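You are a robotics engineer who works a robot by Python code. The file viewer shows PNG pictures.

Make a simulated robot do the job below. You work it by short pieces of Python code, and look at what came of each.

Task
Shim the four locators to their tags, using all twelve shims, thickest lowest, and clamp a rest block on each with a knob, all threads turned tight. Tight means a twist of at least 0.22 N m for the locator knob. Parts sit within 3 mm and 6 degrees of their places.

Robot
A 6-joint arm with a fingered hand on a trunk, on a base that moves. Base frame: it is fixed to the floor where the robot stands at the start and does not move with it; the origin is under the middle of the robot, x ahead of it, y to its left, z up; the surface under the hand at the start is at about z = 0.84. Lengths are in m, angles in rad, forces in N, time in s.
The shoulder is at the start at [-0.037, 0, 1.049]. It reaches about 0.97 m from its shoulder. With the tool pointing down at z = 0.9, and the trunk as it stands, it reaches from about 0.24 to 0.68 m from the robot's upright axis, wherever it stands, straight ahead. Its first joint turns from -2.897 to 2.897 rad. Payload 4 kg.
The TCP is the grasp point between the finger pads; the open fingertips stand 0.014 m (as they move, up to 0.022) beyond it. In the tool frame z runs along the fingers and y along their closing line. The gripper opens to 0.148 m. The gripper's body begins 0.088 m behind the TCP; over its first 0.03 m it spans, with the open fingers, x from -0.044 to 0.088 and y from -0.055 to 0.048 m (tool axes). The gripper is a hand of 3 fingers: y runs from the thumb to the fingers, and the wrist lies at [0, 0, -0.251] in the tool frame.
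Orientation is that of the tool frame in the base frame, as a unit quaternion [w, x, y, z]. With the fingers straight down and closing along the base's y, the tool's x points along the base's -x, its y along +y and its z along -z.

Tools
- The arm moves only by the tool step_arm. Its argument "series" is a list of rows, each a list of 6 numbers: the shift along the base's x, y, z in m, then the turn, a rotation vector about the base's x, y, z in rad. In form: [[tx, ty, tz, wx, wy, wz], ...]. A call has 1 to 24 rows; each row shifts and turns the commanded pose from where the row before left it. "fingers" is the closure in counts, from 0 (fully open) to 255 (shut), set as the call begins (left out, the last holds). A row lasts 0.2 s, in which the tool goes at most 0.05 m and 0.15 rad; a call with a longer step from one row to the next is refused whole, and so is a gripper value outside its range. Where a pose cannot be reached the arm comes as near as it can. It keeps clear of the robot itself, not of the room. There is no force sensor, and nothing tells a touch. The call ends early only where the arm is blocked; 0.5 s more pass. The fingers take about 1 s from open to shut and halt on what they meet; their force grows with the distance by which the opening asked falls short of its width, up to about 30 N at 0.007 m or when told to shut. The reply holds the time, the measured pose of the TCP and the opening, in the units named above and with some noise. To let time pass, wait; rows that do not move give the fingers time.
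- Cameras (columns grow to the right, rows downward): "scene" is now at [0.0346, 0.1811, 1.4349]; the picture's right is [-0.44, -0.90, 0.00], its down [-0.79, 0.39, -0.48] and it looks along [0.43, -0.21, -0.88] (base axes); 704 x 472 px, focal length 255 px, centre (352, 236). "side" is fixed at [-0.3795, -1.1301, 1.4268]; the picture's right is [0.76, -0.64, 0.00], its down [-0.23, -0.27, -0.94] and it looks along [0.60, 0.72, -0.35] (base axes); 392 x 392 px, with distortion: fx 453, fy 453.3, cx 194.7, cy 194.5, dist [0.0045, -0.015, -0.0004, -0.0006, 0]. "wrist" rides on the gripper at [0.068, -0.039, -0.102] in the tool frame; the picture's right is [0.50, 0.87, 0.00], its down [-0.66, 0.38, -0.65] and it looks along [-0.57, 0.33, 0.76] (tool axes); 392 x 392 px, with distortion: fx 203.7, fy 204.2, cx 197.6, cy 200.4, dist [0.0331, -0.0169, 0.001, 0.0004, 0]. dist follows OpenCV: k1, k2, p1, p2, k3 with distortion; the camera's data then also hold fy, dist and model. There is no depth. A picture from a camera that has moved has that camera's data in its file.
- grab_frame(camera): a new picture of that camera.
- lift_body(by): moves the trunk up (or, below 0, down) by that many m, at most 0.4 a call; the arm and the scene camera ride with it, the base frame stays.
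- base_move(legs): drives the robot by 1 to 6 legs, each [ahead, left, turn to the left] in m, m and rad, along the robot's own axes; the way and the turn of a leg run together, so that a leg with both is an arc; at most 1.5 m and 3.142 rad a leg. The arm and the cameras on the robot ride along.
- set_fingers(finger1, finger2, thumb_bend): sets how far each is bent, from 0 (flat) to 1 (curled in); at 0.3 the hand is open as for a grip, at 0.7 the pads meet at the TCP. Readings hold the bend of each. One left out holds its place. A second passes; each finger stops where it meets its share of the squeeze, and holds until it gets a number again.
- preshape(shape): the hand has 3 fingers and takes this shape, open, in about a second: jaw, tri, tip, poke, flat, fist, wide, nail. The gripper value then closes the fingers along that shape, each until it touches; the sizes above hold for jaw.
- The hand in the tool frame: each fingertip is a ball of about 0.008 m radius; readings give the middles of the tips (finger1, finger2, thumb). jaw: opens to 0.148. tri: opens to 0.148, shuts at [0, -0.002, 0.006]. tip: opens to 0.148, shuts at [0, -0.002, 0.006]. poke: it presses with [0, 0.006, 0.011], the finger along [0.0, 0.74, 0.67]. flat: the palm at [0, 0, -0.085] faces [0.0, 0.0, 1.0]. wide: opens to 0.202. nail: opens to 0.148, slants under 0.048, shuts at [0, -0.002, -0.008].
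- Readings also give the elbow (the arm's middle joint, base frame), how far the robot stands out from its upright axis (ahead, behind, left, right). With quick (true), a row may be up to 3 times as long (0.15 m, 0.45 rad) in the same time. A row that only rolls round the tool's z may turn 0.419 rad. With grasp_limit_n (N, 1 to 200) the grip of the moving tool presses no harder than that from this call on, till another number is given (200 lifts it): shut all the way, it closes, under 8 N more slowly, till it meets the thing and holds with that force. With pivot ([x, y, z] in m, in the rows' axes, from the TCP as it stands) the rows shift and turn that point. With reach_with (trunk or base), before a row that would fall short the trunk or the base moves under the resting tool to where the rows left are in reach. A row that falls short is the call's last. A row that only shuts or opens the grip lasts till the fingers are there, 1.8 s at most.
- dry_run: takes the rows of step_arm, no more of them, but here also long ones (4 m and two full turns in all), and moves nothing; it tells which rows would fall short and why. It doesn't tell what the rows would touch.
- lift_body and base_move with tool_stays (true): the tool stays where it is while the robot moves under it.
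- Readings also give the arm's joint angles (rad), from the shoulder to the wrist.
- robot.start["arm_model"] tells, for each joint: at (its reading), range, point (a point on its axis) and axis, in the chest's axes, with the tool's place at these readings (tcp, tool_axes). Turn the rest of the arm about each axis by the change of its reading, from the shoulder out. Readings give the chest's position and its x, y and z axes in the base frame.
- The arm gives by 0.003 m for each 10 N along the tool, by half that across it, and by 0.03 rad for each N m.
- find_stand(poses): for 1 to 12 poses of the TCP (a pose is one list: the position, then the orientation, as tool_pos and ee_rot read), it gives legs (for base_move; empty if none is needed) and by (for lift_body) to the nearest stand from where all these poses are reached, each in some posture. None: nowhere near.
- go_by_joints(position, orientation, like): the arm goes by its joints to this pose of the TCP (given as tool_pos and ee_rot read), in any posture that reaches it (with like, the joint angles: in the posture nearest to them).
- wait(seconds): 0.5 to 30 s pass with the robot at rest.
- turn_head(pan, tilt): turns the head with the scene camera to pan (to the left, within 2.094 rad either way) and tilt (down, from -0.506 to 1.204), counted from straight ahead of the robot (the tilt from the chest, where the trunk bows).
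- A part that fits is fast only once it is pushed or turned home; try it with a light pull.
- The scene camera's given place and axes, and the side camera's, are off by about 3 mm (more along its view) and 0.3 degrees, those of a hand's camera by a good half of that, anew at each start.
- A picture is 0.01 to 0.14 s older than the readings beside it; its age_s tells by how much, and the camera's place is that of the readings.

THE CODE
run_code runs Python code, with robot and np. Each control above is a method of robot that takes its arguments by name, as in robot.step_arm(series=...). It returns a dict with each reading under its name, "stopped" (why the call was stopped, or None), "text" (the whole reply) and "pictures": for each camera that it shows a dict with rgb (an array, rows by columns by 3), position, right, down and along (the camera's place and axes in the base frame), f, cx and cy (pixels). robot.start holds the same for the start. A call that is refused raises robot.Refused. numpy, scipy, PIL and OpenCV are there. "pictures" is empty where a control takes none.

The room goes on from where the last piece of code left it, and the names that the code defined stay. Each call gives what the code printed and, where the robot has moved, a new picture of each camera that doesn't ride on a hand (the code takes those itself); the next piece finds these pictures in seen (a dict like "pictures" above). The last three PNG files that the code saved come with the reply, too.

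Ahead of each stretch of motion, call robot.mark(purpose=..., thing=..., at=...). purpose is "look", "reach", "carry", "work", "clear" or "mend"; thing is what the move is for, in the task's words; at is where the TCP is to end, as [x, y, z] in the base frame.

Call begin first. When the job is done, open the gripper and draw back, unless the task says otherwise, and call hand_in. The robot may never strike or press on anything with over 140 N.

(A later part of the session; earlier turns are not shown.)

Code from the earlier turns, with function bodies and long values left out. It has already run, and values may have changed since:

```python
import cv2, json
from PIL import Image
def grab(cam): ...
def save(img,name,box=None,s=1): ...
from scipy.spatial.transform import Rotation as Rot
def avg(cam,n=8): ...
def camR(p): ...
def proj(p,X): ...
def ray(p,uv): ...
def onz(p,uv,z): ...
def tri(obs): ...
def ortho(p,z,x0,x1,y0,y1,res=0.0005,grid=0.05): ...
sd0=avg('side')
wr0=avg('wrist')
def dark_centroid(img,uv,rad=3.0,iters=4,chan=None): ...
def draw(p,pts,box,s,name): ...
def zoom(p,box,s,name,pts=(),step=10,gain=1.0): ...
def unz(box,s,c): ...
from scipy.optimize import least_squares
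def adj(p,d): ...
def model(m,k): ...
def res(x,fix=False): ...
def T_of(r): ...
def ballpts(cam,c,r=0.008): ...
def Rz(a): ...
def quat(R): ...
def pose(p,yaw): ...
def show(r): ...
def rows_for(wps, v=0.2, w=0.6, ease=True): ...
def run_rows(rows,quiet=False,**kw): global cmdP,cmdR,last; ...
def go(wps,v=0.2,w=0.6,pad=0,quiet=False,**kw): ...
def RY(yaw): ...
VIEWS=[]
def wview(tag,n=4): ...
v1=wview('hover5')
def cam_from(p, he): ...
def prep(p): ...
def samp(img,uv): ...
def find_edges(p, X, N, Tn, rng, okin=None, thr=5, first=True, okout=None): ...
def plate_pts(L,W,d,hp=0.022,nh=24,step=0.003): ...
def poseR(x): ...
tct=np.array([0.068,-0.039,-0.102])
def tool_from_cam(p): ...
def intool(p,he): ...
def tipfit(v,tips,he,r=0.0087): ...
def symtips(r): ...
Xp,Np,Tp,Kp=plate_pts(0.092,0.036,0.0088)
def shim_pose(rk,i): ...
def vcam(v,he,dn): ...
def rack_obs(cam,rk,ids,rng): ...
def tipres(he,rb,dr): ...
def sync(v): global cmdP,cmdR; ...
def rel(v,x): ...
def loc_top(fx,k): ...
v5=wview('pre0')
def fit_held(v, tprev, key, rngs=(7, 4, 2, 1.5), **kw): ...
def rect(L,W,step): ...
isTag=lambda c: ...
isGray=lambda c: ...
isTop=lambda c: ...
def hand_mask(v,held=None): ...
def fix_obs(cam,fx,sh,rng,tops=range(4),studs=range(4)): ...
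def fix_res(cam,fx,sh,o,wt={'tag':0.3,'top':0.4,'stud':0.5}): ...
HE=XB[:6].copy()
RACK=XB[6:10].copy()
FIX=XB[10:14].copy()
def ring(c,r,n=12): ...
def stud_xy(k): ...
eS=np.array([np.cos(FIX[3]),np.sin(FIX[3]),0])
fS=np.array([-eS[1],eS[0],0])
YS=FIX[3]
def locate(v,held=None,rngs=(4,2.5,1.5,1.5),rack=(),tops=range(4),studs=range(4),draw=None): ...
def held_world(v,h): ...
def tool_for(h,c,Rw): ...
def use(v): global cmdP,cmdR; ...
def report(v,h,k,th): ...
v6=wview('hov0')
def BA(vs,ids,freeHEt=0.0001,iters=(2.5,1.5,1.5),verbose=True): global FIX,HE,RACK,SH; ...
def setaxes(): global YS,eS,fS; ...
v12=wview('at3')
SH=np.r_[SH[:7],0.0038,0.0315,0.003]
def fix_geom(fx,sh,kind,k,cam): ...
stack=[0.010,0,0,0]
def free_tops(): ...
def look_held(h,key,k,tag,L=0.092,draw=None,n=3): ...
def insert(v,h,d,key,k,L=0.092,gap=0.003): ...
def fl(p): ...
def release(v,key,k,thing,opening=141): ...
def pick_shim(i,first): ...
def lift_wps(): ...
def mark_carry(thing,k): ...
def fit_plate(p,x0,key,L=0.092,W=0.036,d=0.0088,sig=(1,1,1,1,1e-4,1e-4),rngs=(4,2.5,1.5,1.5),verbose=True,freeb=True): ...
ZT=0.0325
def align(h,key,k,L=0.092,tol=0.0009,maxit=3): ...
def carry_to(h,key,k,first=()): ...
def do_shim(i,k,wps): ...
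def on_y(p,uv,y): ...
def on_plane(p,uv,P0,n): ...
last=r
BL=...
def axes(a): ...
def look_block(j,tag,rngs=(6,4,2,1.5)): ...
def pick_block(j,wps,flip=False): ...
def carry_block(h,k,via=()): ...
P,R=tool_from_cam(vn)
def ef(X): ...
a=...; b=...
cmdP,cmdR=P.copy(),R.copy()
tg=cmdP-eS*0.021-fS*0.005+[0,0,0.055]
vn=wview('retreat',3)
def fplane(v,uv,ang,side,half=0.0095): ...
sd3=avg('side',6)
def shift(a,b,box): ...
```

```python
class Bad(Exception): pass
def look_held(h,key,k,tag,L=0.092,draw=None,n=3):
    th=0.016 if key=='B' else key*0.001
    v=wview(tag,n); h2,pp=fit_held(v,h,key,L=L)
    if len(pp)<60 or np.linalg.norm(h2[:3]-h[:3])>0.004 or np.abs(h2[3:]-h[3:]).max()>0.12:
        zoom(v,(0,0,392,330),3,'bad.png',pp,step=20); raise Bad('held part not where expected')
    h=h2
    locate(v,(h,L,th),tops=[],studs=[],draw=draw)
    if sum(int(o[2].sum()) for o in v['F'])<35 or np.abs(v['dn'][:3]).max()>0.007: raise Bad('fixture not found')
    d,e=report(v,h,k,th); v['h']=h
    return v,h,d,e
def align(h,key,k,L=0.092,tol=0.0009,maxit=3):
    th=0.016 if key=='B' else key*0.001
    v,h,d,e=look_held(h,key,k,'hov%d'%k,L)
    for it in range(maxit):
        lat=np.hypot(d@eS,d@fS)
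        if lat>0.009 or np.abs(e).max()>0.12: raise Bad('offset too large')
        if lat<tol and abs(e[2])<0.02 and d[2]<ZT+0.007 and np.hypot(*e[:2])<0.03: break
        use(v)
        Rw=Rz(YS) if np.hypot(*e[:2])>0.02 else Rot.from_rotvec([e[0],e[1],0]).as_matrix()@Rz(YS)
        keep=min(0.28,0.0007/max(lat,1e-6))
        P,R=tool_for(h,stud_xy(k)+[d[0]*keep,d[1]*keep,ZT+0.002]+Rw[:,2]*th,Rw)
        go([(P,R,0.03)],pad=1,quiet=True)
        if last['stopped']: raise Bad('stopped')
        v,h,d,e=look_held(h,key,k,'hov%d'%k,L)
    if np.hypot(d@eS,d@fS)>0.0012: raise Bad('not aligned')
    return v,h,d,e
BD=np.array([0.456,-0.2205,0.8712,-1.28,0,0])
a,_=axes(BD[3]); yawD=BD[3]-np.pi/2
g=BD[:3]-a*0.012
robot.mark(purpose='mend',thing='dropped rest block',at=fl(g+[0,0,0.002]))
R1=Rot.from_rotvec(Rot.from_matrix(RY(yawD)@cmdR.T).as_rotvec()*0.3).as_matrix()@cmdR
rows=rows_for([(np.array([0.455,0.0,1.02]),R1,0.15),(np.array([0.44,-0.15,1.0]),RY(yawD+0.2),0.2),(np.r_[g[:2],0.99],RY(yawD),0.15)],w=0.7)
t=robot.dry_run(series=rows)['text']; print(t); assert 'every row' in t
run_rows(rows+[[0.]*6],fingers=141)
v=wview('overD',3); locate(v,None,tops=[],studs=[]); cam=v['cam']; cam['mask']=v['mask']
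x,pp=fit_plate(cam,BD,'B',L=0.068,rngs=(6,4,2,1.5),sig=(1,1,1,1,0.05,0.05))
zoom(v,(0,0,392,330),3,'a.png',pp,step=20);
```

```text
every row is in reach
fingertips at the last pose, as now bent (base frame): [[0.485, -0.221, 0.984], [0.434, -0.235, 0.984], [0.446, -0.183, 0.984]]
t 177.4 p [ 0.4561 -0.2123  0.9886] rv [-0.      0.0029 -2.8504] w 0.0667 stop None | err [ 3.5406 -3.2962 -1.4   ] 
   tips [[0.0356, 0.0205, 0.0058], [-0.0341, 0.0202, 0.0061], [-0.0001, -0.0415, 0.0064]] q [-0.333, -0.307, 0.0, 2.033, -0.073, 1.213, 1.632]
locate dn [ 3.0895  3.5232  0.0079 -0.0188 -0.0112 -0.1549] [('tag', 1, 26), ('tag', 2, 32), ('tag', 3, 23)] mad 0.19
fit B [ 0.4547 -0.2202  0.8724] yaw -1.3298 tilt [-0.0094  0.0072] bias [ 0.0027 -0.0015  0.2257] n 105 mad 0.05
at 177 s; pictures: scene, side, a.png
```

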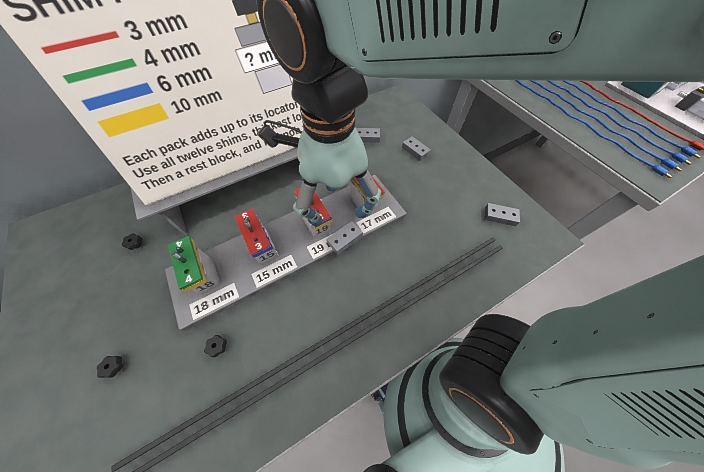

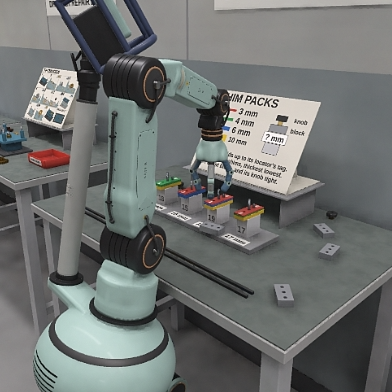

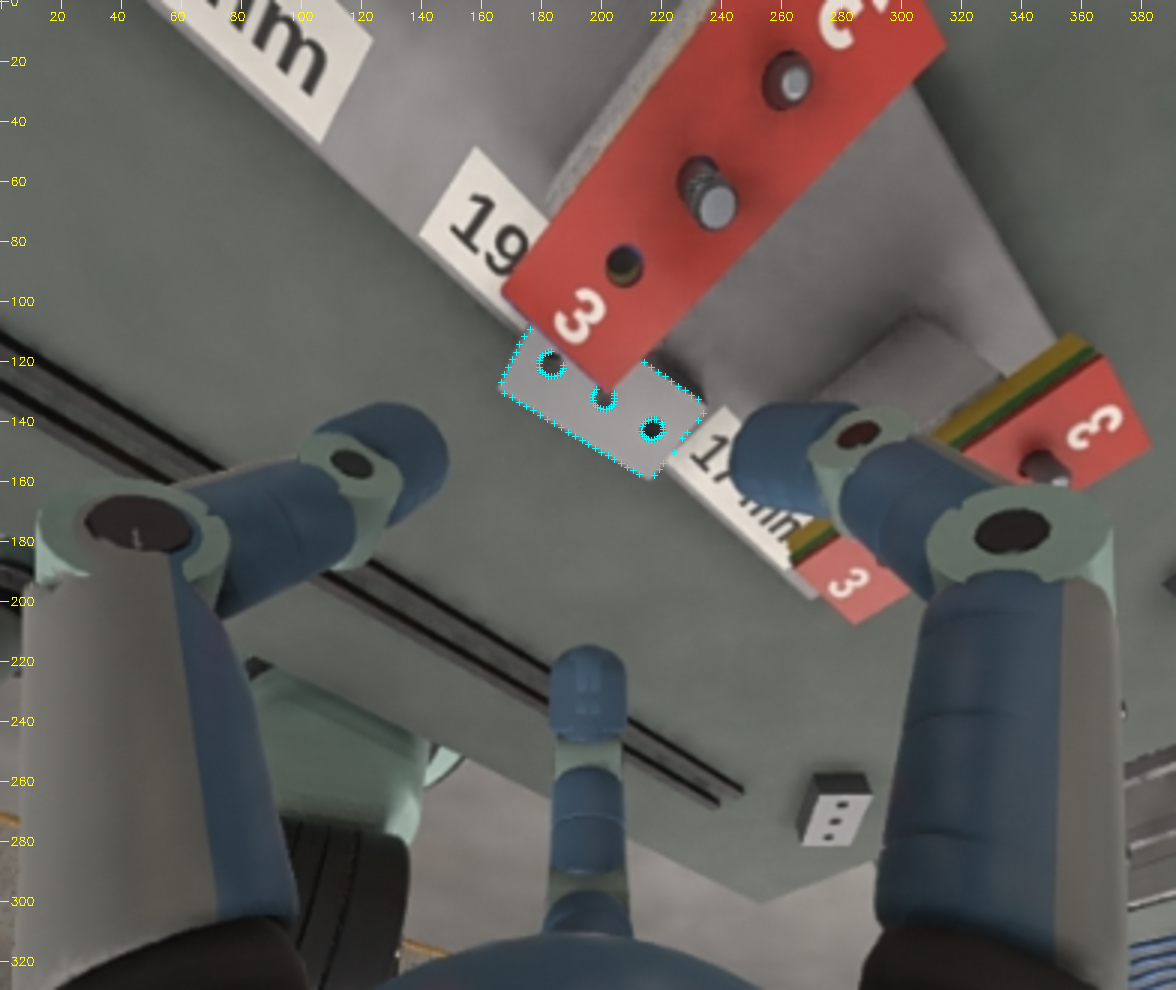

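```python
v['tops']=[]; v['studs']=[]
tags=[w.get('tag') for w in VIEWS]
sel=[wr0,v1,v5,v6]+[w for w in VIEWS if w['tag'] in ('hov1','hov2','hov3') and 'dn' in w and w.get('held') is not None][::4]+VIEWS[-7:]
sel=[w for w in sel if 'mask' in w or hand_mask(w) is None]
for w in sel[4:]:
    if 'dn' not in w: locate(w,None,tops=[],studs=[])
    w['tops']=[]; w['studs']=[]
for w in (wr0,v1,v5,v6): w['tops']=[]
print([w.get('tag') for w in sel])
old=(HE.copy(),FIX.copy(),RACK.copy(),SH.copy())
HE1=np.r_[0.0005,0.0,0.0,HE[3:]]
import copy
def BA2(vs,ids):
    global HE,RACK,FIX
    NP=14
    x=np.r_[HE,RACK,FIX,np.concatenate([v['dn'] for v in vs])]
    cs=[vcam(v,x[:6],x[NP+6*k:NP+6+6*k]) for k,v in enumerate(vs)]
    O=[rack_obs(c,x[6:10],ids[k],1.5) for k,c in enumerate(cs)]
    F=[fix_obs(c,x[10:14],SH,1.5,[],[]) for c,v in zip(cs,vs)]
    def f(x):
        r=[]
        for k,v in enumerate(vs):
            cam=vcam(v,x[:6],x[NP+6*k:NP+6+6*k])
            for i,ok,uv,n in O[k]:
                c,R=shim_pose(x[6:10],i); r.append(((proj(cam,Xp[ok]@R.T+c)-uv)*n).sum(1)/0.5)
            r+=fix_res(cam,x[10:14],SH,F[k])
        return np.concatenate(r+[(x[:6]-HE1)/([0.002]*3+[.003]*3),x[NP:]/(([.0007]*3+[.0011]*3)*len(vs))])
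    S=least_squares(f,x,x_scale=0.001,max_nfev=15); x=S.x
    cov=np.linalg.inv(S.jac.T@S.jac)
    print(S.cost,len(S.fun),'HE',x[:6]*1000,'+-',np.sqrt(np.diag(cov))[:6]*1000,'\nrack',x[6:10],'fix',x[10:14],'\n',x[NP:].reshape(-1,6)*1000)
    return x
xx=BA2(sel,[range(12),range(12),[0,1,2,3]]+[[]]*(len(sel)-3))
print('old',old[0]*1000,old[1],old[2])
```

```text
locate dn [-1.5419  3.6466  0.1167  3.81    0.0102  0.0736] [('tag', 0, 7), ('tag', 1, 74), ('tag', 2, 11)] mad 0.26
[None, 'hover5', 'pre0', 'hov0', 'hov1', 'hov1', 'hov1', 'hov2', 'hov3', 'hov0', 'hov0', 'hov0', 'hov0', 'after', 'retreat', 'overD']
423.51205088418277 4083 HE [ 0.7946  0.9959 -1.3943  5.1242  2.4464  1.2676] +- [0.3533 0.8997 0.7882 0.7586 1.0435 0.9553] 
rack [ 0.2806 -0.1375  0.8475  0.0638] fix [ 0.5101 -0.123   0.9343  0.0648] 
 [[ 0.7969  0.2051 -0.1156 -0.2194 -0.2693 -0.7196]
 [-0.4107 -0.3525 -0.2605  0.3251  0.0871 -0.1784]
 [ 0.1721 -0.1955  1.01   -0.6459 -0.3891 -2.6833]
 [ 0.658  -0.6859 -0.7243 -0.5349 -0.4065  0.8795]
 [-0.1572  0.2286  0.5064 -0.0413 -0.0392 -0.7423]
 [-0.9214  1.1388 -1.115   0.609   0.4323  0.1679]
 [ 0.6218 -0.3875 -0.3421 -0.5985 -0.4977  0.5032]
 [-0.8779 -0.4187 -0.272  -0.9006  0.3204  0.373 ]
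 [-0.0905 -0.0481  1.0275  0.2921 -0.0804 -0.65  ]
 [ 0.914  -0.5571  0.0821 -0.374  -0.5639  1.0035]
 [-0.4222 -0.159  -1.236  -0.0833  0.1013  0.8173]
 [-0.1148  0.7094 -0.3084  1.2586 -0.1207  0.7407]
 [-0.1446  0.1472  0.6601  0.5827  0.0146  0.0639]
 [-0.1499  0.1437  0.6644  0.6089  0.0185  0.0943]
 [ 0.505   0.5113  0.6896 -0.6701 -0.4946  1.4381]
 [-0.3787 -0.2798 -0.266  -0.1793  0.1941 -0.5475]]
old [ 1.0428 -0.0288  2.3933  2.5771  3.6804 -1.6834] [ 0.512  -0.1209  0.9312  0.0678] [ 0.2824 -0.1362  0.8442  0.0675]
at 177 s; pictures: none, as the robot has not moved
```

```python
dF=xx[10:13]-old[1][:3]
HE,RACK,FIX=xx[:6].copy(),xx[6:10].copy(),xx[10:14].copy(); setaxes()
for j in range(4): BL[j][:3]+=dF
locate(v,None,tops=[],studs=[]); cam=v['cam']; cam['mask']=v['mask']
BD,pp=fit_plate(cam,np.r_[x[:3]+dF,x[3],0,0],'B',L=0.068,rngs=(6,4,2,1.5)); use(v)
a,nb=axes(BD[3]); yawD=BD[3]-np.pi/2
g=BD[:3]-a*0.012; g[2]=BD[2]-0.001
def hand_balls(P,R,r):
    out=[]
    for ang in (np.pi/6,5*np.pi/6,-np.pi/2):
        u=np.array([np.cos(ang),np.sin(ang),0]); rk=np.interp(r,[0.02,0.031,0.041,0.082],[0.05,0.0565,0.061,0.065])
        ch=[u*r+[0,0,0.006],u*(r+0.009)+[0,0,-0.013],u*rk+[0,0,-0.044],u*0.036+[0,0,-0.088]]
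        for p,q in zip(ch[:-1],ch[1:]):
            for s in np.linspace(0,1,6): out.append(P+R@(p+(q-p)*s))
    return np.array(out)
def box_dist(X,c,half,yaw):
    d=np.abs((X-c)@Rz(yaw))-half; return np.linalg.norm(np.maximum(d,0),axis=1)
for dz in (0.06,0.03,0):
    B=hand_balls(g+[0,0,dz],RY(yawD),0.041)
    print(dz,[round(float(min(box_dist(B,stud_xy(k)-[0,0,0.0095],[0.047,0.019,0.0095],YS).min(),box_dist(B,stud_xy(k)-[0,0,0.05],[0.03,0.02,0.031],YS).min())-0.0105),4) for k in (2,3)])
camP=g+RY(yawD)@tct; print('camera vs stud',(camP-stud_xy(2)-[0,0,ZT])*1000)
go([(g+[0,0,0.045],RY(yawD),0.14),(g+[0,0,0.03],RY(yawD),0.06)],pad=1)
v=wview('hovD',2); locate(v,None,tops=[],studs=[]); cam=v['cam']; cam['mask']=v['mask']
x,pp=fit_plate(cam,BD,'B',L=0.068,rngs=(6,4,2,1.5)); print(rel(v,x)[0]*1000)
zoom(v,(0,0,392,330),3,'a.png',pp,step=20);
```

```text
locate dn [-0.3742 -0.2874 -0.135  -0.0988  0.0474 -0.1767] [('tag', 1, 26), ('tag', 2, 32), ('tag', 3, 23)] mad 0.18
fit B [ 0.4525 -0.2222  0.8754] yaw -1.3296 tilt [-0.  0.] bias [ 0.0147 -0.0043  0.2285] n 104 mad 0.05
  true-cmd [ 2.9676 -2.8894 -1.5205] [ 0.0043 -0.0008 -0.0003]
0.06 [0.0079, 0.0513]
0.03 [0.0069, 0.0476]
0 [0.0069, 0.0454]
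camera vs stud [-7.6847 26.4172  9.5336]
t 178.7 p [ 0.4492 -0.2125  0.9058] rv [-0.0117 -0.0088 -2.899 ] w 0.0667 stop None | err [-0.3967 -1.9165  1.4476] 
   tips [[0.0356, 0.0205, 0.0058], [-0.0341, 0.0202, 0.0061], [-0.0001, -0.0415, 0.0064]] q [-0.323, -0.23, 0.0, 2.211, -0.087, 0.967, 1.691]
locate dn [-0.0387 -0.3424 -1.8289 -0.0532  0.0386  0.0839] [('tag', 1, 20), ('tag', 2, 29), ('tag', 3, 21)] mad 0.21
fit B [ 0.4524 -0.2223  0.8753] yaw -1.3320 tilt [-0.  0.] bias [0.0015 0.0007 0.0834] n 37 mad 0.05
[ 0.5732 10.1942 29.9088]
at 179 s; pictures: scene, side, a.png
```

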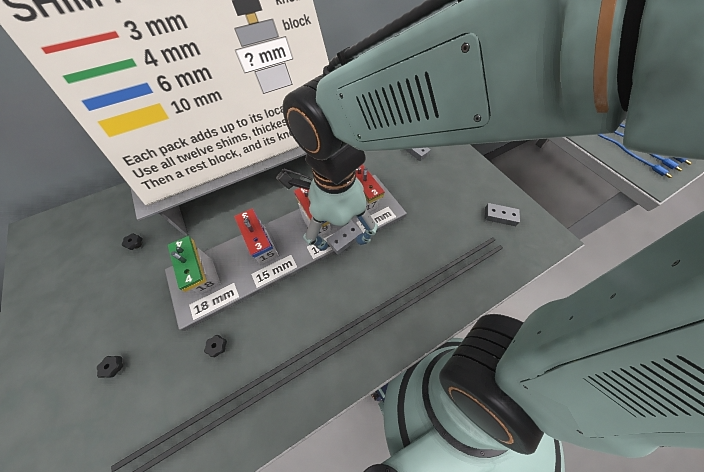

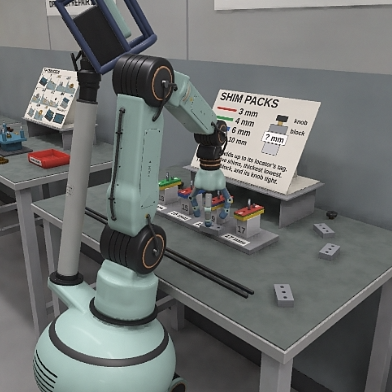

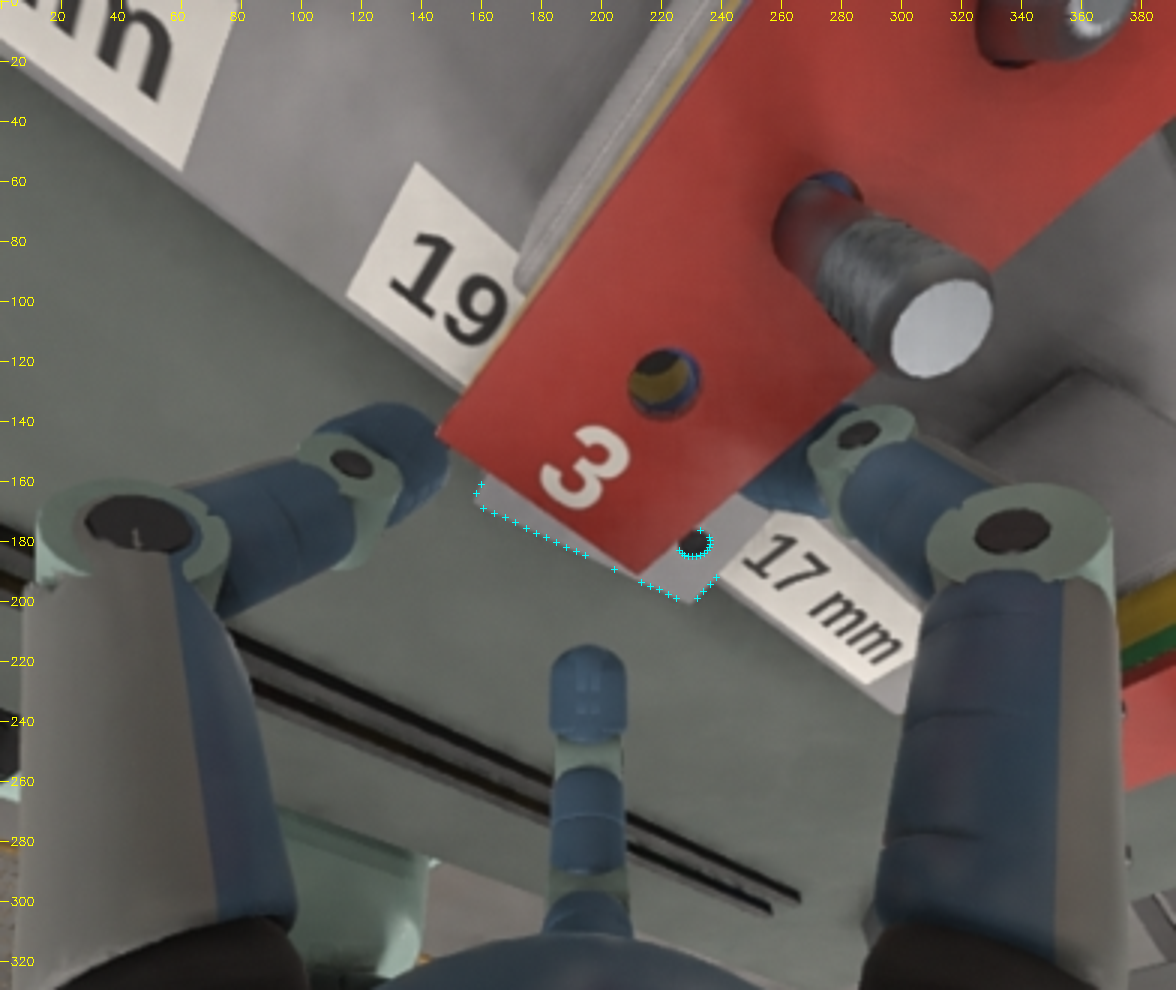

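```python
use(v)
g[2]=BD[2]-0.0005
go([(g+[0,0,0.012],RY(yawD),0.06),(g,RY(yawD),0.035)],pad=1)
v=wview('atD',2); P,R=tool_from_cam(v); v['P'],v['R']=P,R; print(rel(v,BD)[0]*1000); use(v)
tD=rel(v,BD)[0]
assert abs(tD[0])<0.004 and abs(tD[2])<0.003 and not last['stopped']
run_rows([[0.]*6]*2,fingers=205,grasp_limit_n=20)
go([(cmdP+[0,0,0.004],cmdR,0.03),(cmdP+[0,0,0.012]-eS*0.008-fS*0.003,cmdR,0.04)],pad=2)
v=wview('liftD',2); zoom(v,(0,0,392,330),3,'a.png',step=20)
sd4=avg('side',3); zoom(sd4,(170,160,270,250),10,'b.png');
```

```text
true-cmd [ 0.0016 -1.7809  0.8507] [-0.0046  0.0067  0.0024]
t 179.7 p [ 0.4495 -0.211   0.8756] rv [ 0.0029 -0.0029 -2.8991] w 0.0667 stop None | err [-0.0967 -0.4165  0.7476] 
   tips [[0.0356, 0.0205, 0.0058], [-0.0341, 0.0202, 0.0061], [-0.0001, -0.0415, 0.0064]] q [-0.323, -0.19, 0.0, 2.265, -0.096, 0.86, 1.703]
[-1.3858 13.2605 -0.9568]
  true-cmd [ 1.0416  1.5523 -0.4883] [-0.0018 -0.0041  0.0005]
t 181.1 p [ 0.4494 -0.211   0.8754] rv [ 0.0058 -0.0029 -2.8971] w 0.0394 stop None | err [-1.2383 -1.9688  1.0359] 
   tips [[0.023, 0.0117, 0.0044], [-0.0232, 0.0117, 0.005], [-0.0005, -0.0235, 0.005]] q [-0.325, -0.19, 0.0, 2.265, -0.096, 0.859, 1.705]
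t 182.2 p [ 0.4412 -0.2127  0.8881] rv [ 0.0058 -0.     -2.8971] w 0.0401 stop None | err [-1.6495 -0.1568  1.7359] 
   tips [[0.0231, 0.0129, 0.0053], [-0.0232, 0.0126, 0.0049], [-0.0005, -0.0232, 0.004]] q [-0.323, -0.236, 0.0, 2.274, -0.091, 0.895, 1.698]
at 182 s; pictures: scene, side, a.png, b.png
```

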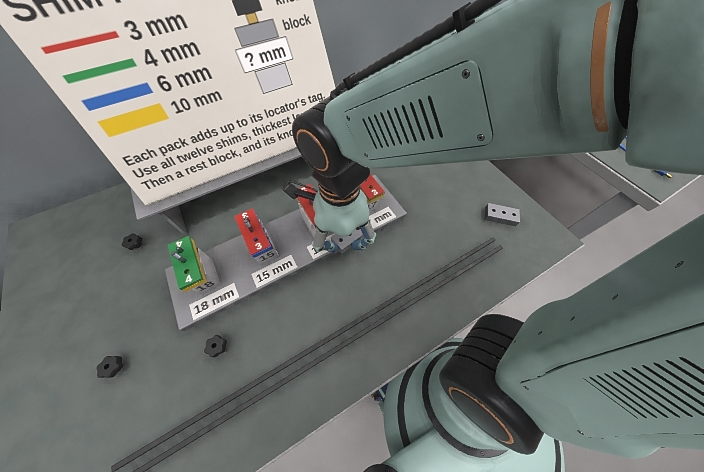

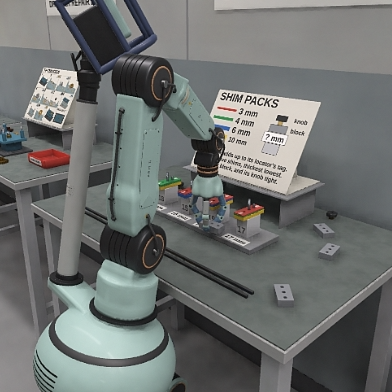

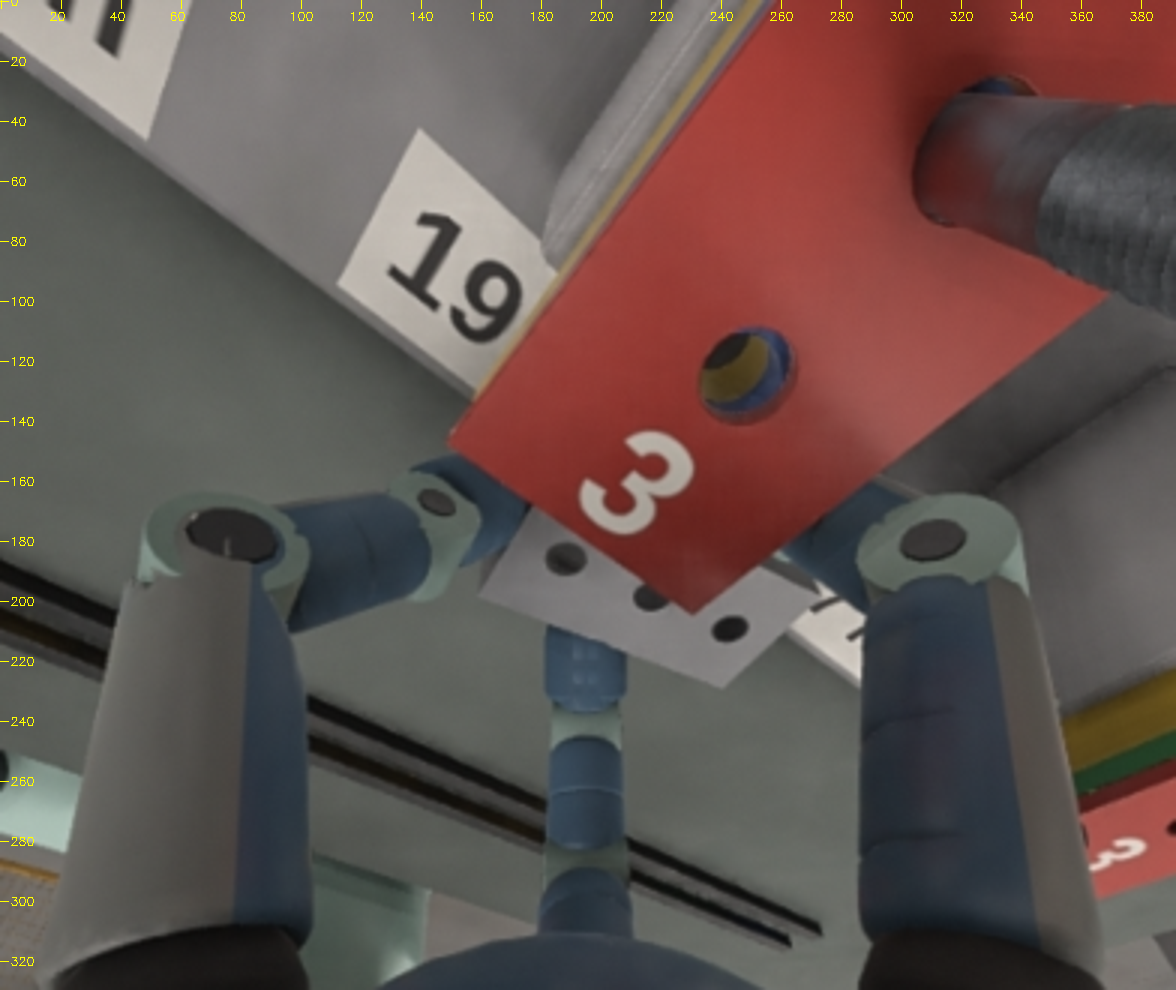

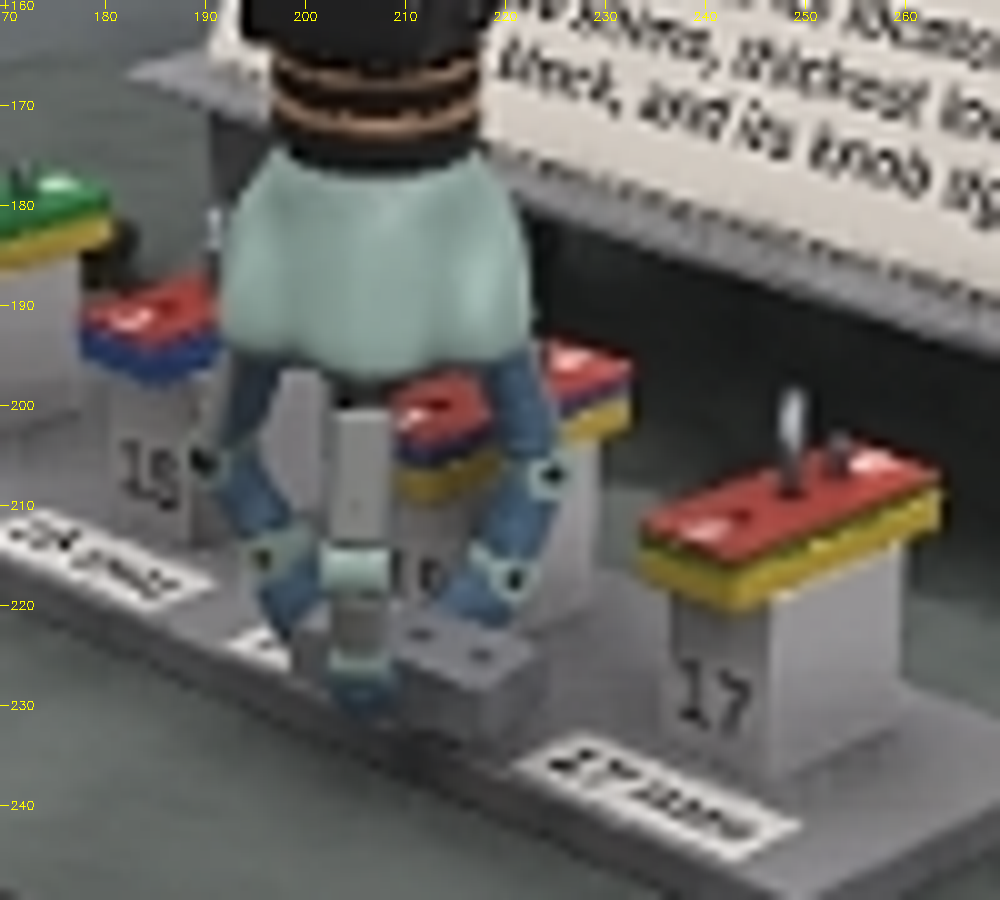

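```python
h,pp=fit_held(v,np.r_[0.0,0.0165,0.0,np.pi/2,0,0],'B',L=0.068,rngs=(8,5,3,2,1.5))
v['P'],v['R']=tool_from_cam(v); use(v)
robot.mark(purpose='carry',thing='rest block',at=fl(stud_xy(2)-eS*0.016+[0,0,0.017]))
go([(cmdP+[0,0,0.025]-eS*0.008,cmdR,0.08),(cmdP+[0,0,0.07]-eS*0.012,cmdR,0.12)],pad=1)
v=wview('liftD2',2); h2,pp=fit_held(v,h,'B',L=0.068); zoom(v,(0,0,392,330),3,'a.png',pp,step=20);
```

```text
fit B [ 0.0004  0.0168 -0.0001] yaw 1.5615 tilt [0.0001 0.0581] bias [-0.0009  0.0016  0.0729] n 92 mad 0.07
  true-cmd [-1.6252 -0.4744  2.1866] [ 0.0032 -0.0007  0.0002]
t 183.7 p [ 0.429  -0.2156  0.9585] rv [ 0.0058 -0.     -2.8971] w 0.0401 stop None | err [-0.2495 -1.8048 -0.0507] 
   tips [[0.0231, 0.0129, 0.0053], [-0.0232, 0.0126, 0.0049], [-0.0006, -0.0217, 0.0031]] q [-0.349, -0.354, 0.0, 2.171, -0.084, 1.119, 1.705]
fit B [ 0.0004  0.0174 -0.0002] yaw 1.5629 tilt [-0.0021  0.0677] bias [-0.0013  0.0023  0.1056] n 124 mad 0.07
at 184 s; pictures: scene, side, a.png
```

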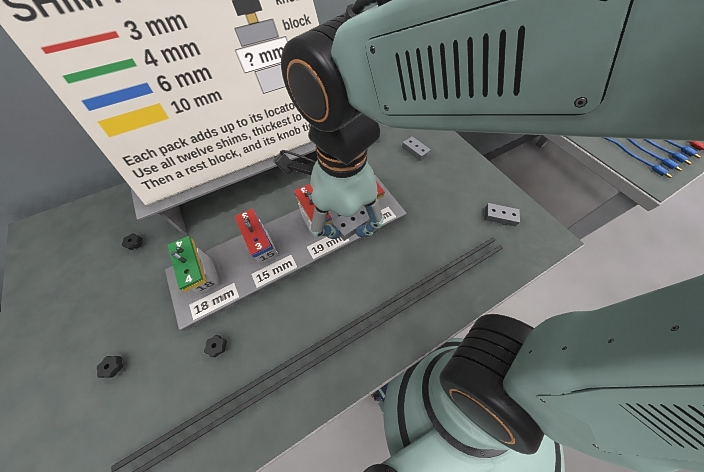

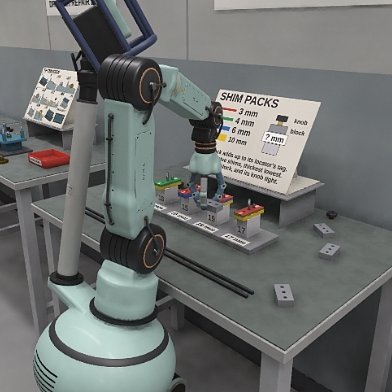

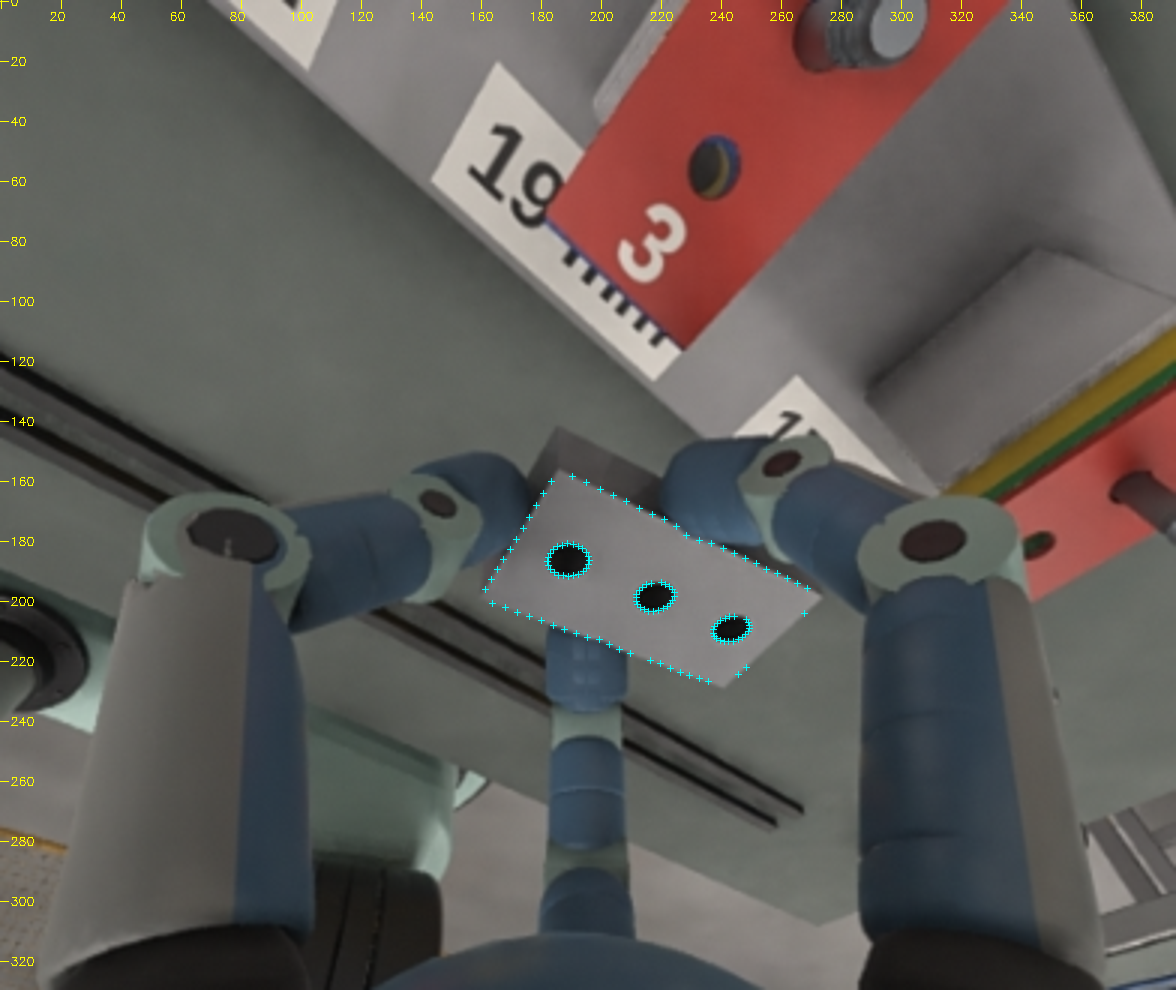

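```python
h=h2; v['P'],v['R']=tool_from_cam(v); use(v)
P,R=tool_for(h,stud_xy(2)+[0,0,ZT+0.006+0.016],Rz(YS))
def rmix(Ra,Rb,u): return Rot.from_rotvec(Rot.from_matrix(Rb@Ra.T).as_rotvec()*u).as_matrix()@Ra
go([(np.r_[cmdP[:2],P[2]+0.008],rmix(cmdR,R,0.35),0.1),(P-eS*0.015+[0,0,0.006],R,0.1),(P,R,0.06)],pad=1,w=0.7)
v,h,d,e=look_held(h,'B',2,'hov2',0.068,draw='a.png')
```

```text
true-cmd [-0.0096 -1.0319  0.2944] [-0.0002 -0.0003  0.0016]
t 186.8 p [ 0.4968 -0.1825  0.9851] rv [ 0.0529 -0.0507 -1.5065] w 0.0385 stop None | err [ 0.1769  1.2163 -2.7888] 
   tips [[0.0231, 0.0129, 0.0053], [-0.0232, 0.0126, 0.0049], [-0.0006, -0.0217, 0.0031]] q [-0.4, -0.222, 0.0, 1.957, -0.117, 1.145, 0.368]
fit B [ 0.0004  0.0179 -0.0003] yaw 1.5655 tilt [-0.0005  0.0548] bias [0.0006 0.0044 0.0786] n 110 mad 0.06
locate dn [-0.5171  0.4716  0.2105 -0.0072  0.0472  0.1905] [('tag', 1, 8), ('tag', 2, 66), ('tag', 3, 13)] mad 0.29
  hole vs stud mm: e 0.04 f 0.30; bottom over pack-top 36.3; rot [-0.0004 -0.01   -0.0068]
at 187 s; pictures: scene, side, a.png
```

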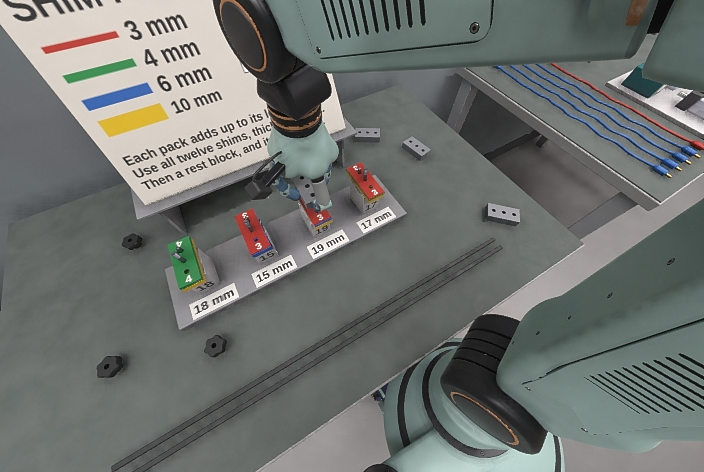

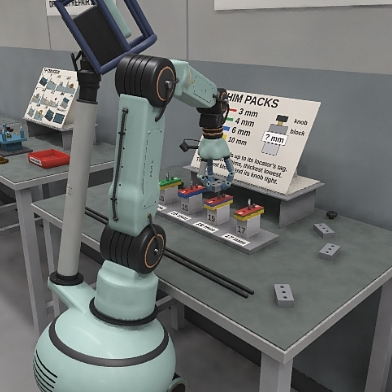

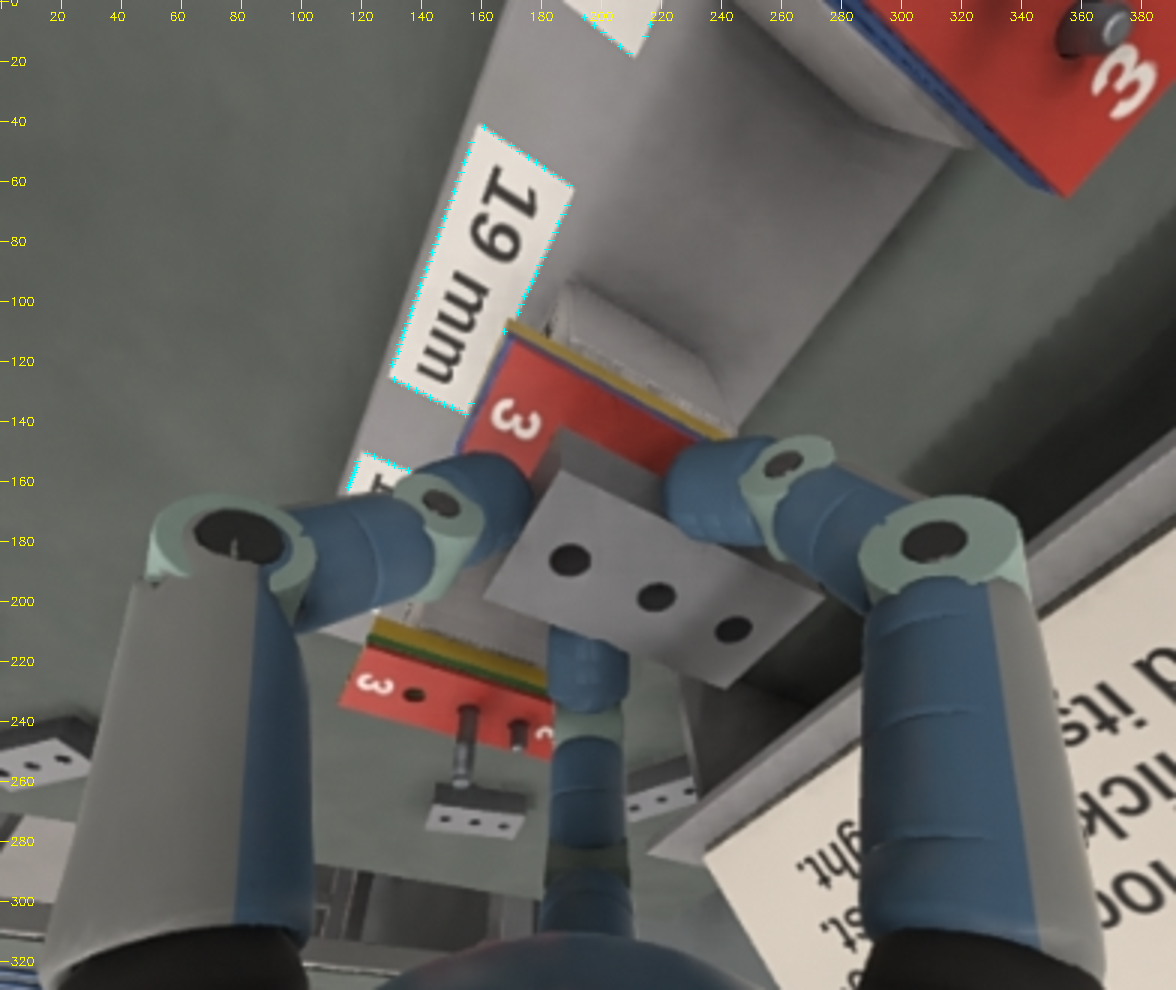

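```python
ok,v,h,d=insert(v,h,d,'B',2,L=0.068,gap=0.0015); print(ok)
zoom(v,(60,40,330,300),4,'a.png');
```

```text
true-cmd [-0.5994  0.4278 -2.0854] [-0.0026  0.0027 -0.0094]
fit B [ 0.0004  0.0178 -0.0002] yaw 1.5648 tilt [0.0019 0.0585] bias [-0.0009  0.0038  0.077 ] n 110 mad 0.05
locate dn [-0.2977  0.9874 -0.7232  0.0314  0.0656  0.0524] [('tag', 1, 8), ('tag', 2, 65), ('tag', 3, 10)] mad 0.22
  hole vs stud mm: e 0.80 f 0.26; bottom over pack-top 26.1; rot [ 0.0008 -0.007  -0.0068]
  true-cmd [0.8504 0.1454 0.4985] [-0.0011 -0.0008  0.0006]
fit B [ 0.0006  0.018  -0.0004] yaw 1.5634 tilt [0.0026 0.0592] bias [0.0038 0.0024 0.0068] n 106 mad 0.10
locate dn [-1.2413 -1.0965 -0.8195 -0.0102  0.0216  0.0304] [('tag', 1, 8), ('tag', 2, 70)] mad 0.27
  hole vs stud mm: e 0.07 f 0.05; bottom over pack-top 1.9; rot [ 0.002  -0.0048  0.0011]
  over seat mm 1.9
True
at 189 s; pictures: scene, side, a.png
```

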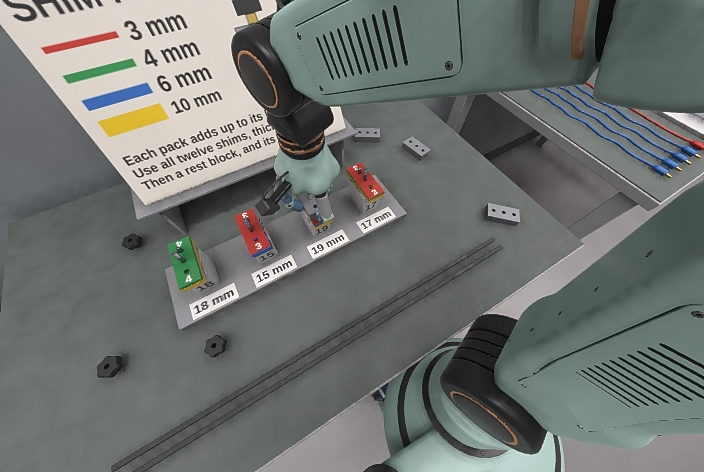

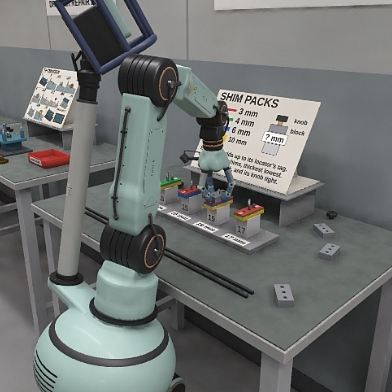

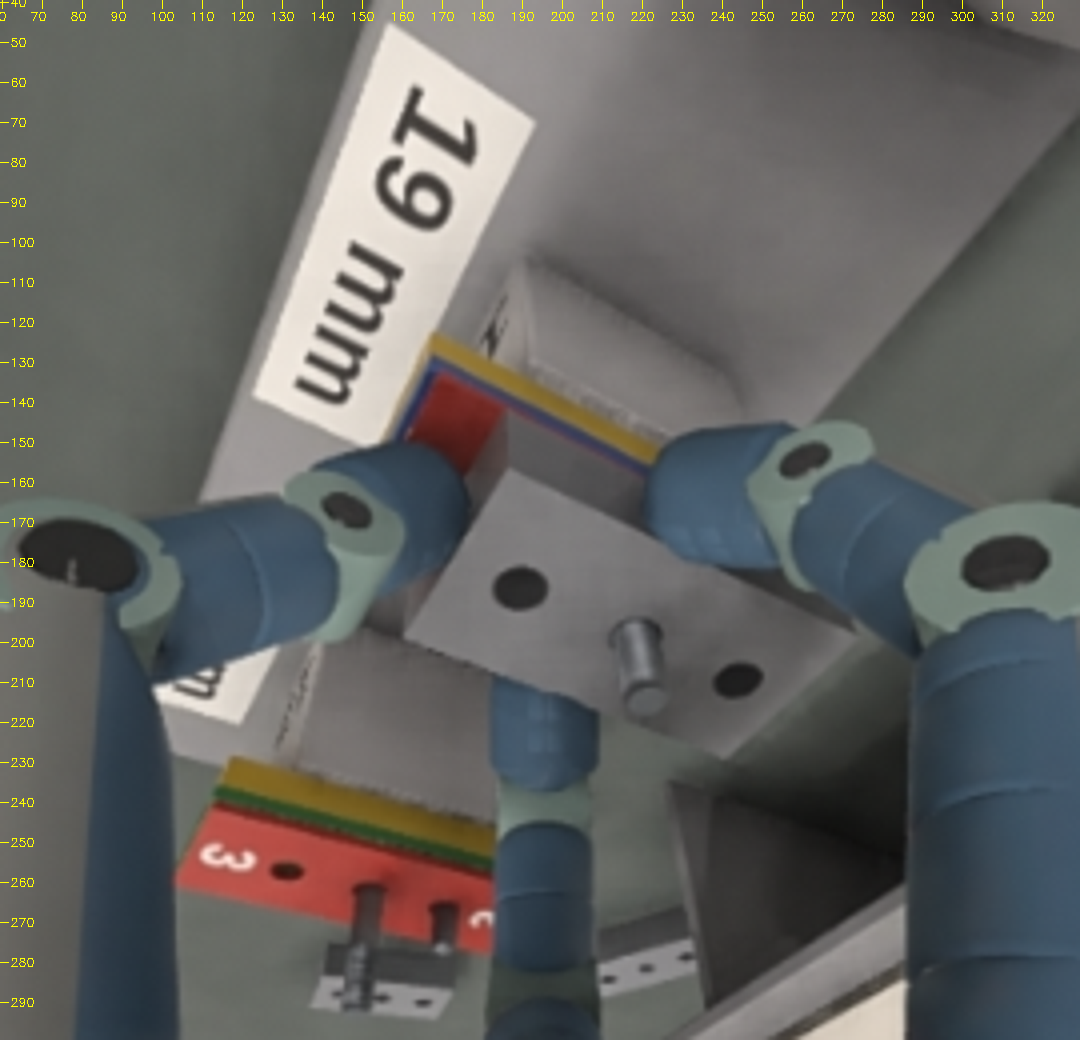

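```python
def release_block(v,k):
    use(v); robot.mark(purpose='clear',thing='rest block',at=fl(cmdP+[0,0,0.05]))
    run_rows([[0,0,-0.001,0,0,0],[0.]*6],quiet=True,fingers=141)
    stack[k]+=0.016
    v=wview('relB%d'%k,2); locate(v,None,tops=[],studs=[])
    x,pp=fit_plate(v['cam'],np.r_[stud_xy(k)+[0,0,0.016],YS,0,0],'B',L=0.068,sig=(1,1,1,1,1,1))
    print('  LAID: rel. to seat mm',(x[:3]-stud_xy(k)-[0,0,0.016])*1000,'tilt',x[4:6]); use(v)
    p0=cmdP.copy()
    return [(p0+[0,0,0.03],cmdR,0.12),(p0+[-0.02,-0.01,0.055],RY(YS-np.pi/2),0.18)],v
def pick_block(j,wps):
    x=BL[j]; yaw=x[3]-np.pi/2; a,_=axes(x[3]); g=x[:3]-a*0.012
    rows=rows_for(wps+[(np.r_[g[:2],0.905],RY(yaw),0.18),(np.r_[g[:2],0.888],RY(yaw),0.07)],w=0.7)
    t=robot.dry_run(series=rows[:24])['text']; assert 'every row' in t,t
    run_rows(rows+[[0.]*6],quiet=True)
    if last['stopped']: raise Bad('stopped')
    v,x=look_block(j,'hovB%d'%j); use(v)
    if np.linalg.norm(x[:3]-BL[j][:3])>0.006 or abs(x[3]-BL[j][3])>0.1: zoom(v,(0,0,392,330),3,'bad.png'); raise Bad('block')
    BL[j]=x; yaw=x[3]-np.pi/2; a,_=axes(x[3]); g=x[:3]-a*0.012; g[2]=x[2]-0.001
    go([(g+[0,0,0.010],RY(yaw),0.06),(g,RY(yaw),0.035)],pad=1,quiet=True)
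    v,x=look_block(j,'atB%d'%j); t=rel(v,x)[0]; print('  in tool',t*1000); use(v)
    if abs(t[0])>0.004 or abs(t[1]-0.012)>0.004 or abs(t[2])>0.003: raise Bad('grasp place')
    run_rows([[0.]*6]*2,fingers=205,grasp_limit_n=20)
    v=wview('gripB%d'%j,2); h,pp=fit_held(v,np.r_[0,0.016,-t[2]+0.001,np.pi/2,0,0.03],'B',L=0.068,rngs=(8,5,3,2,1.5))
    return h,v
def check_held(h,key,L):
    v=wview('check',2); h2,pp=fit_held(v,h,key,L=L)
    if len(pp)<60 or np.linalg.norm(h2[:3]-h[:3])>0.003 or np.abs(h2[3:]-h[3:]).max()>0.12:
        zoom(v,(0,0,392,330),3,'bad.png',pp,step=20); raise Bad('held part not where expected')
    v['P'],v['R']=tool_from_cam(v); use(v); return h2,v
def carry_block(h,k,via=()):
    robot.mark(purpose='carry',thing='rest block',at=fl(stud_xy(k)-eS*0.017+[0,0,0.017]))
    p0=cmdP.copy(); go([(p0+[0,0,0.006],cmdR,0.04),(p0+[0,0,0.04],cmdR,0.1)],quiet=True)
    h,v=check_held(h,'B',0.068)
    P,R=tool_for(h,stud_xy(k)+[0,0,ZT+0.007+0.016],Rz(YS))
    Ra=cmdR.copy(); pts=[cmdP.copy()]+[np.array(q) for q in via]
    a3=stud_xy(3)-eS*0.05-fS*0.085; a3[2]=P[2]+0.012; pts+=[a3]
    if k<3: pts+=[P-eS*0.025-fS*0.04+[0,0,0.012]]
    pts+=[P-eS*0.006-fS*0.012+[0,0,0.005],P]
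    s=np.cumsum([0]+[np.linalg.norm(q-r) for q,r in zip(pts[1:],pts[:-1])]); fr=np.clip(s/s[len(via)+1],0,1)
    sp=[0.2]*(len(pts)-3)+[0.14,0.06]
    go([(q,rmix(Ra,R,u),w) for q,u,w in zip(pts[1:],fr[1:],sp)],pad=1,w=0.7)
    if last['stopped']: raise Bad('stopped')
    return h
wps,vr=release_block(v,2)
a,_=axes(BL[3][3]); robot.mark(purpose='reach',thing='rest block',at=fl(BL[3][:3]-a*0.012))
h,vg=pick_block(3,wps+[(np.array([0.49,-0.37,1.005]),RY(-1.2),0.22),(np.array([0.60,-0.45,0.985]),RY(-0.8),0.22),(np.array([0.70,-0.445,0.93]),RY(-0.505),0.2)])
zoom(vr,(60,40,330,300),3,'a.png'); zoom(VIEWS[-3],(0,0,392,392),3,'b.png',step=20,gain=1.4); zoom(vg,(0,0,392,392),3,'c.png',step=20,gain=1.4);
```

```text
true-cmd [-0.5011 -0.0299  0.5885] [0.0004 0.0014 0.0024]
locate dn [-0.3847 -0.7728  1.4564 -0.0948  0.042   1.4481] [('tag', 1, 7), ('tag', 2, 61), ('tag', 3, 20)] mad 0.26
fit B [ 0.5139 -0.1829  0.953 ] yaw 0.0647 tilt [0.0029 0.0006] bias [-0.0004  0.0113  0.0134] n 95 mad 0.09
  LAID: rel. to seat mm [-0.078  -0.0257  2.6344] tilt [0.0029 0.0006]
  true-cmd [ 0.0945 -0.6995 -0.119 ] [ 0.0013 -0.0017  0.0011]
fit B [ 0.7277 -0.4221  0.8583] yaw 1.0689 tilt [-0.  0.] bias [ 0.0019 -0.0021  0.0972] n 124 mad 0.06
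  true-cmd [ 0.9607  1.3004 -0.6119] [0.0063 0.0003 0.0043]
fit B [ 0.7287 -0.4233  0.8589] yaw 1.0669 tilt [-0.  0.] bias [0.0017 0.0056 0.0559] n 113 mad 0.05
  in tool [-1.8786 12.8196 -1.0615]
  true-cmd [-1.0451 -1.0184  0.6417] [-0.0015  0.0046  0.0001]
t 196.1 p [ 0.7203 -0.433   0.8554] rv [-0.004  0.    -0.503] w 0.0427 stop None | err [-0.6083  0.6676 -2.5402] 
   tips [[0.0231, 0.0121, 0.0039], [-0.0229, 0.0127, 0.005], [-0.0003, -0.0253, 0.0042]] q [0.237, 0.497, 0.0, 1.271, 0.052, 1.164, -1.323]
fit B [0.0004 0.0142 0.0017] yaw 1.5803 tilt [0.0002 0.0068] bias [0.0009 0.001  0.065 ] n 104 mad 0.06
at 196 s; pictures: scene, side, a.png, b.png, c.png
```

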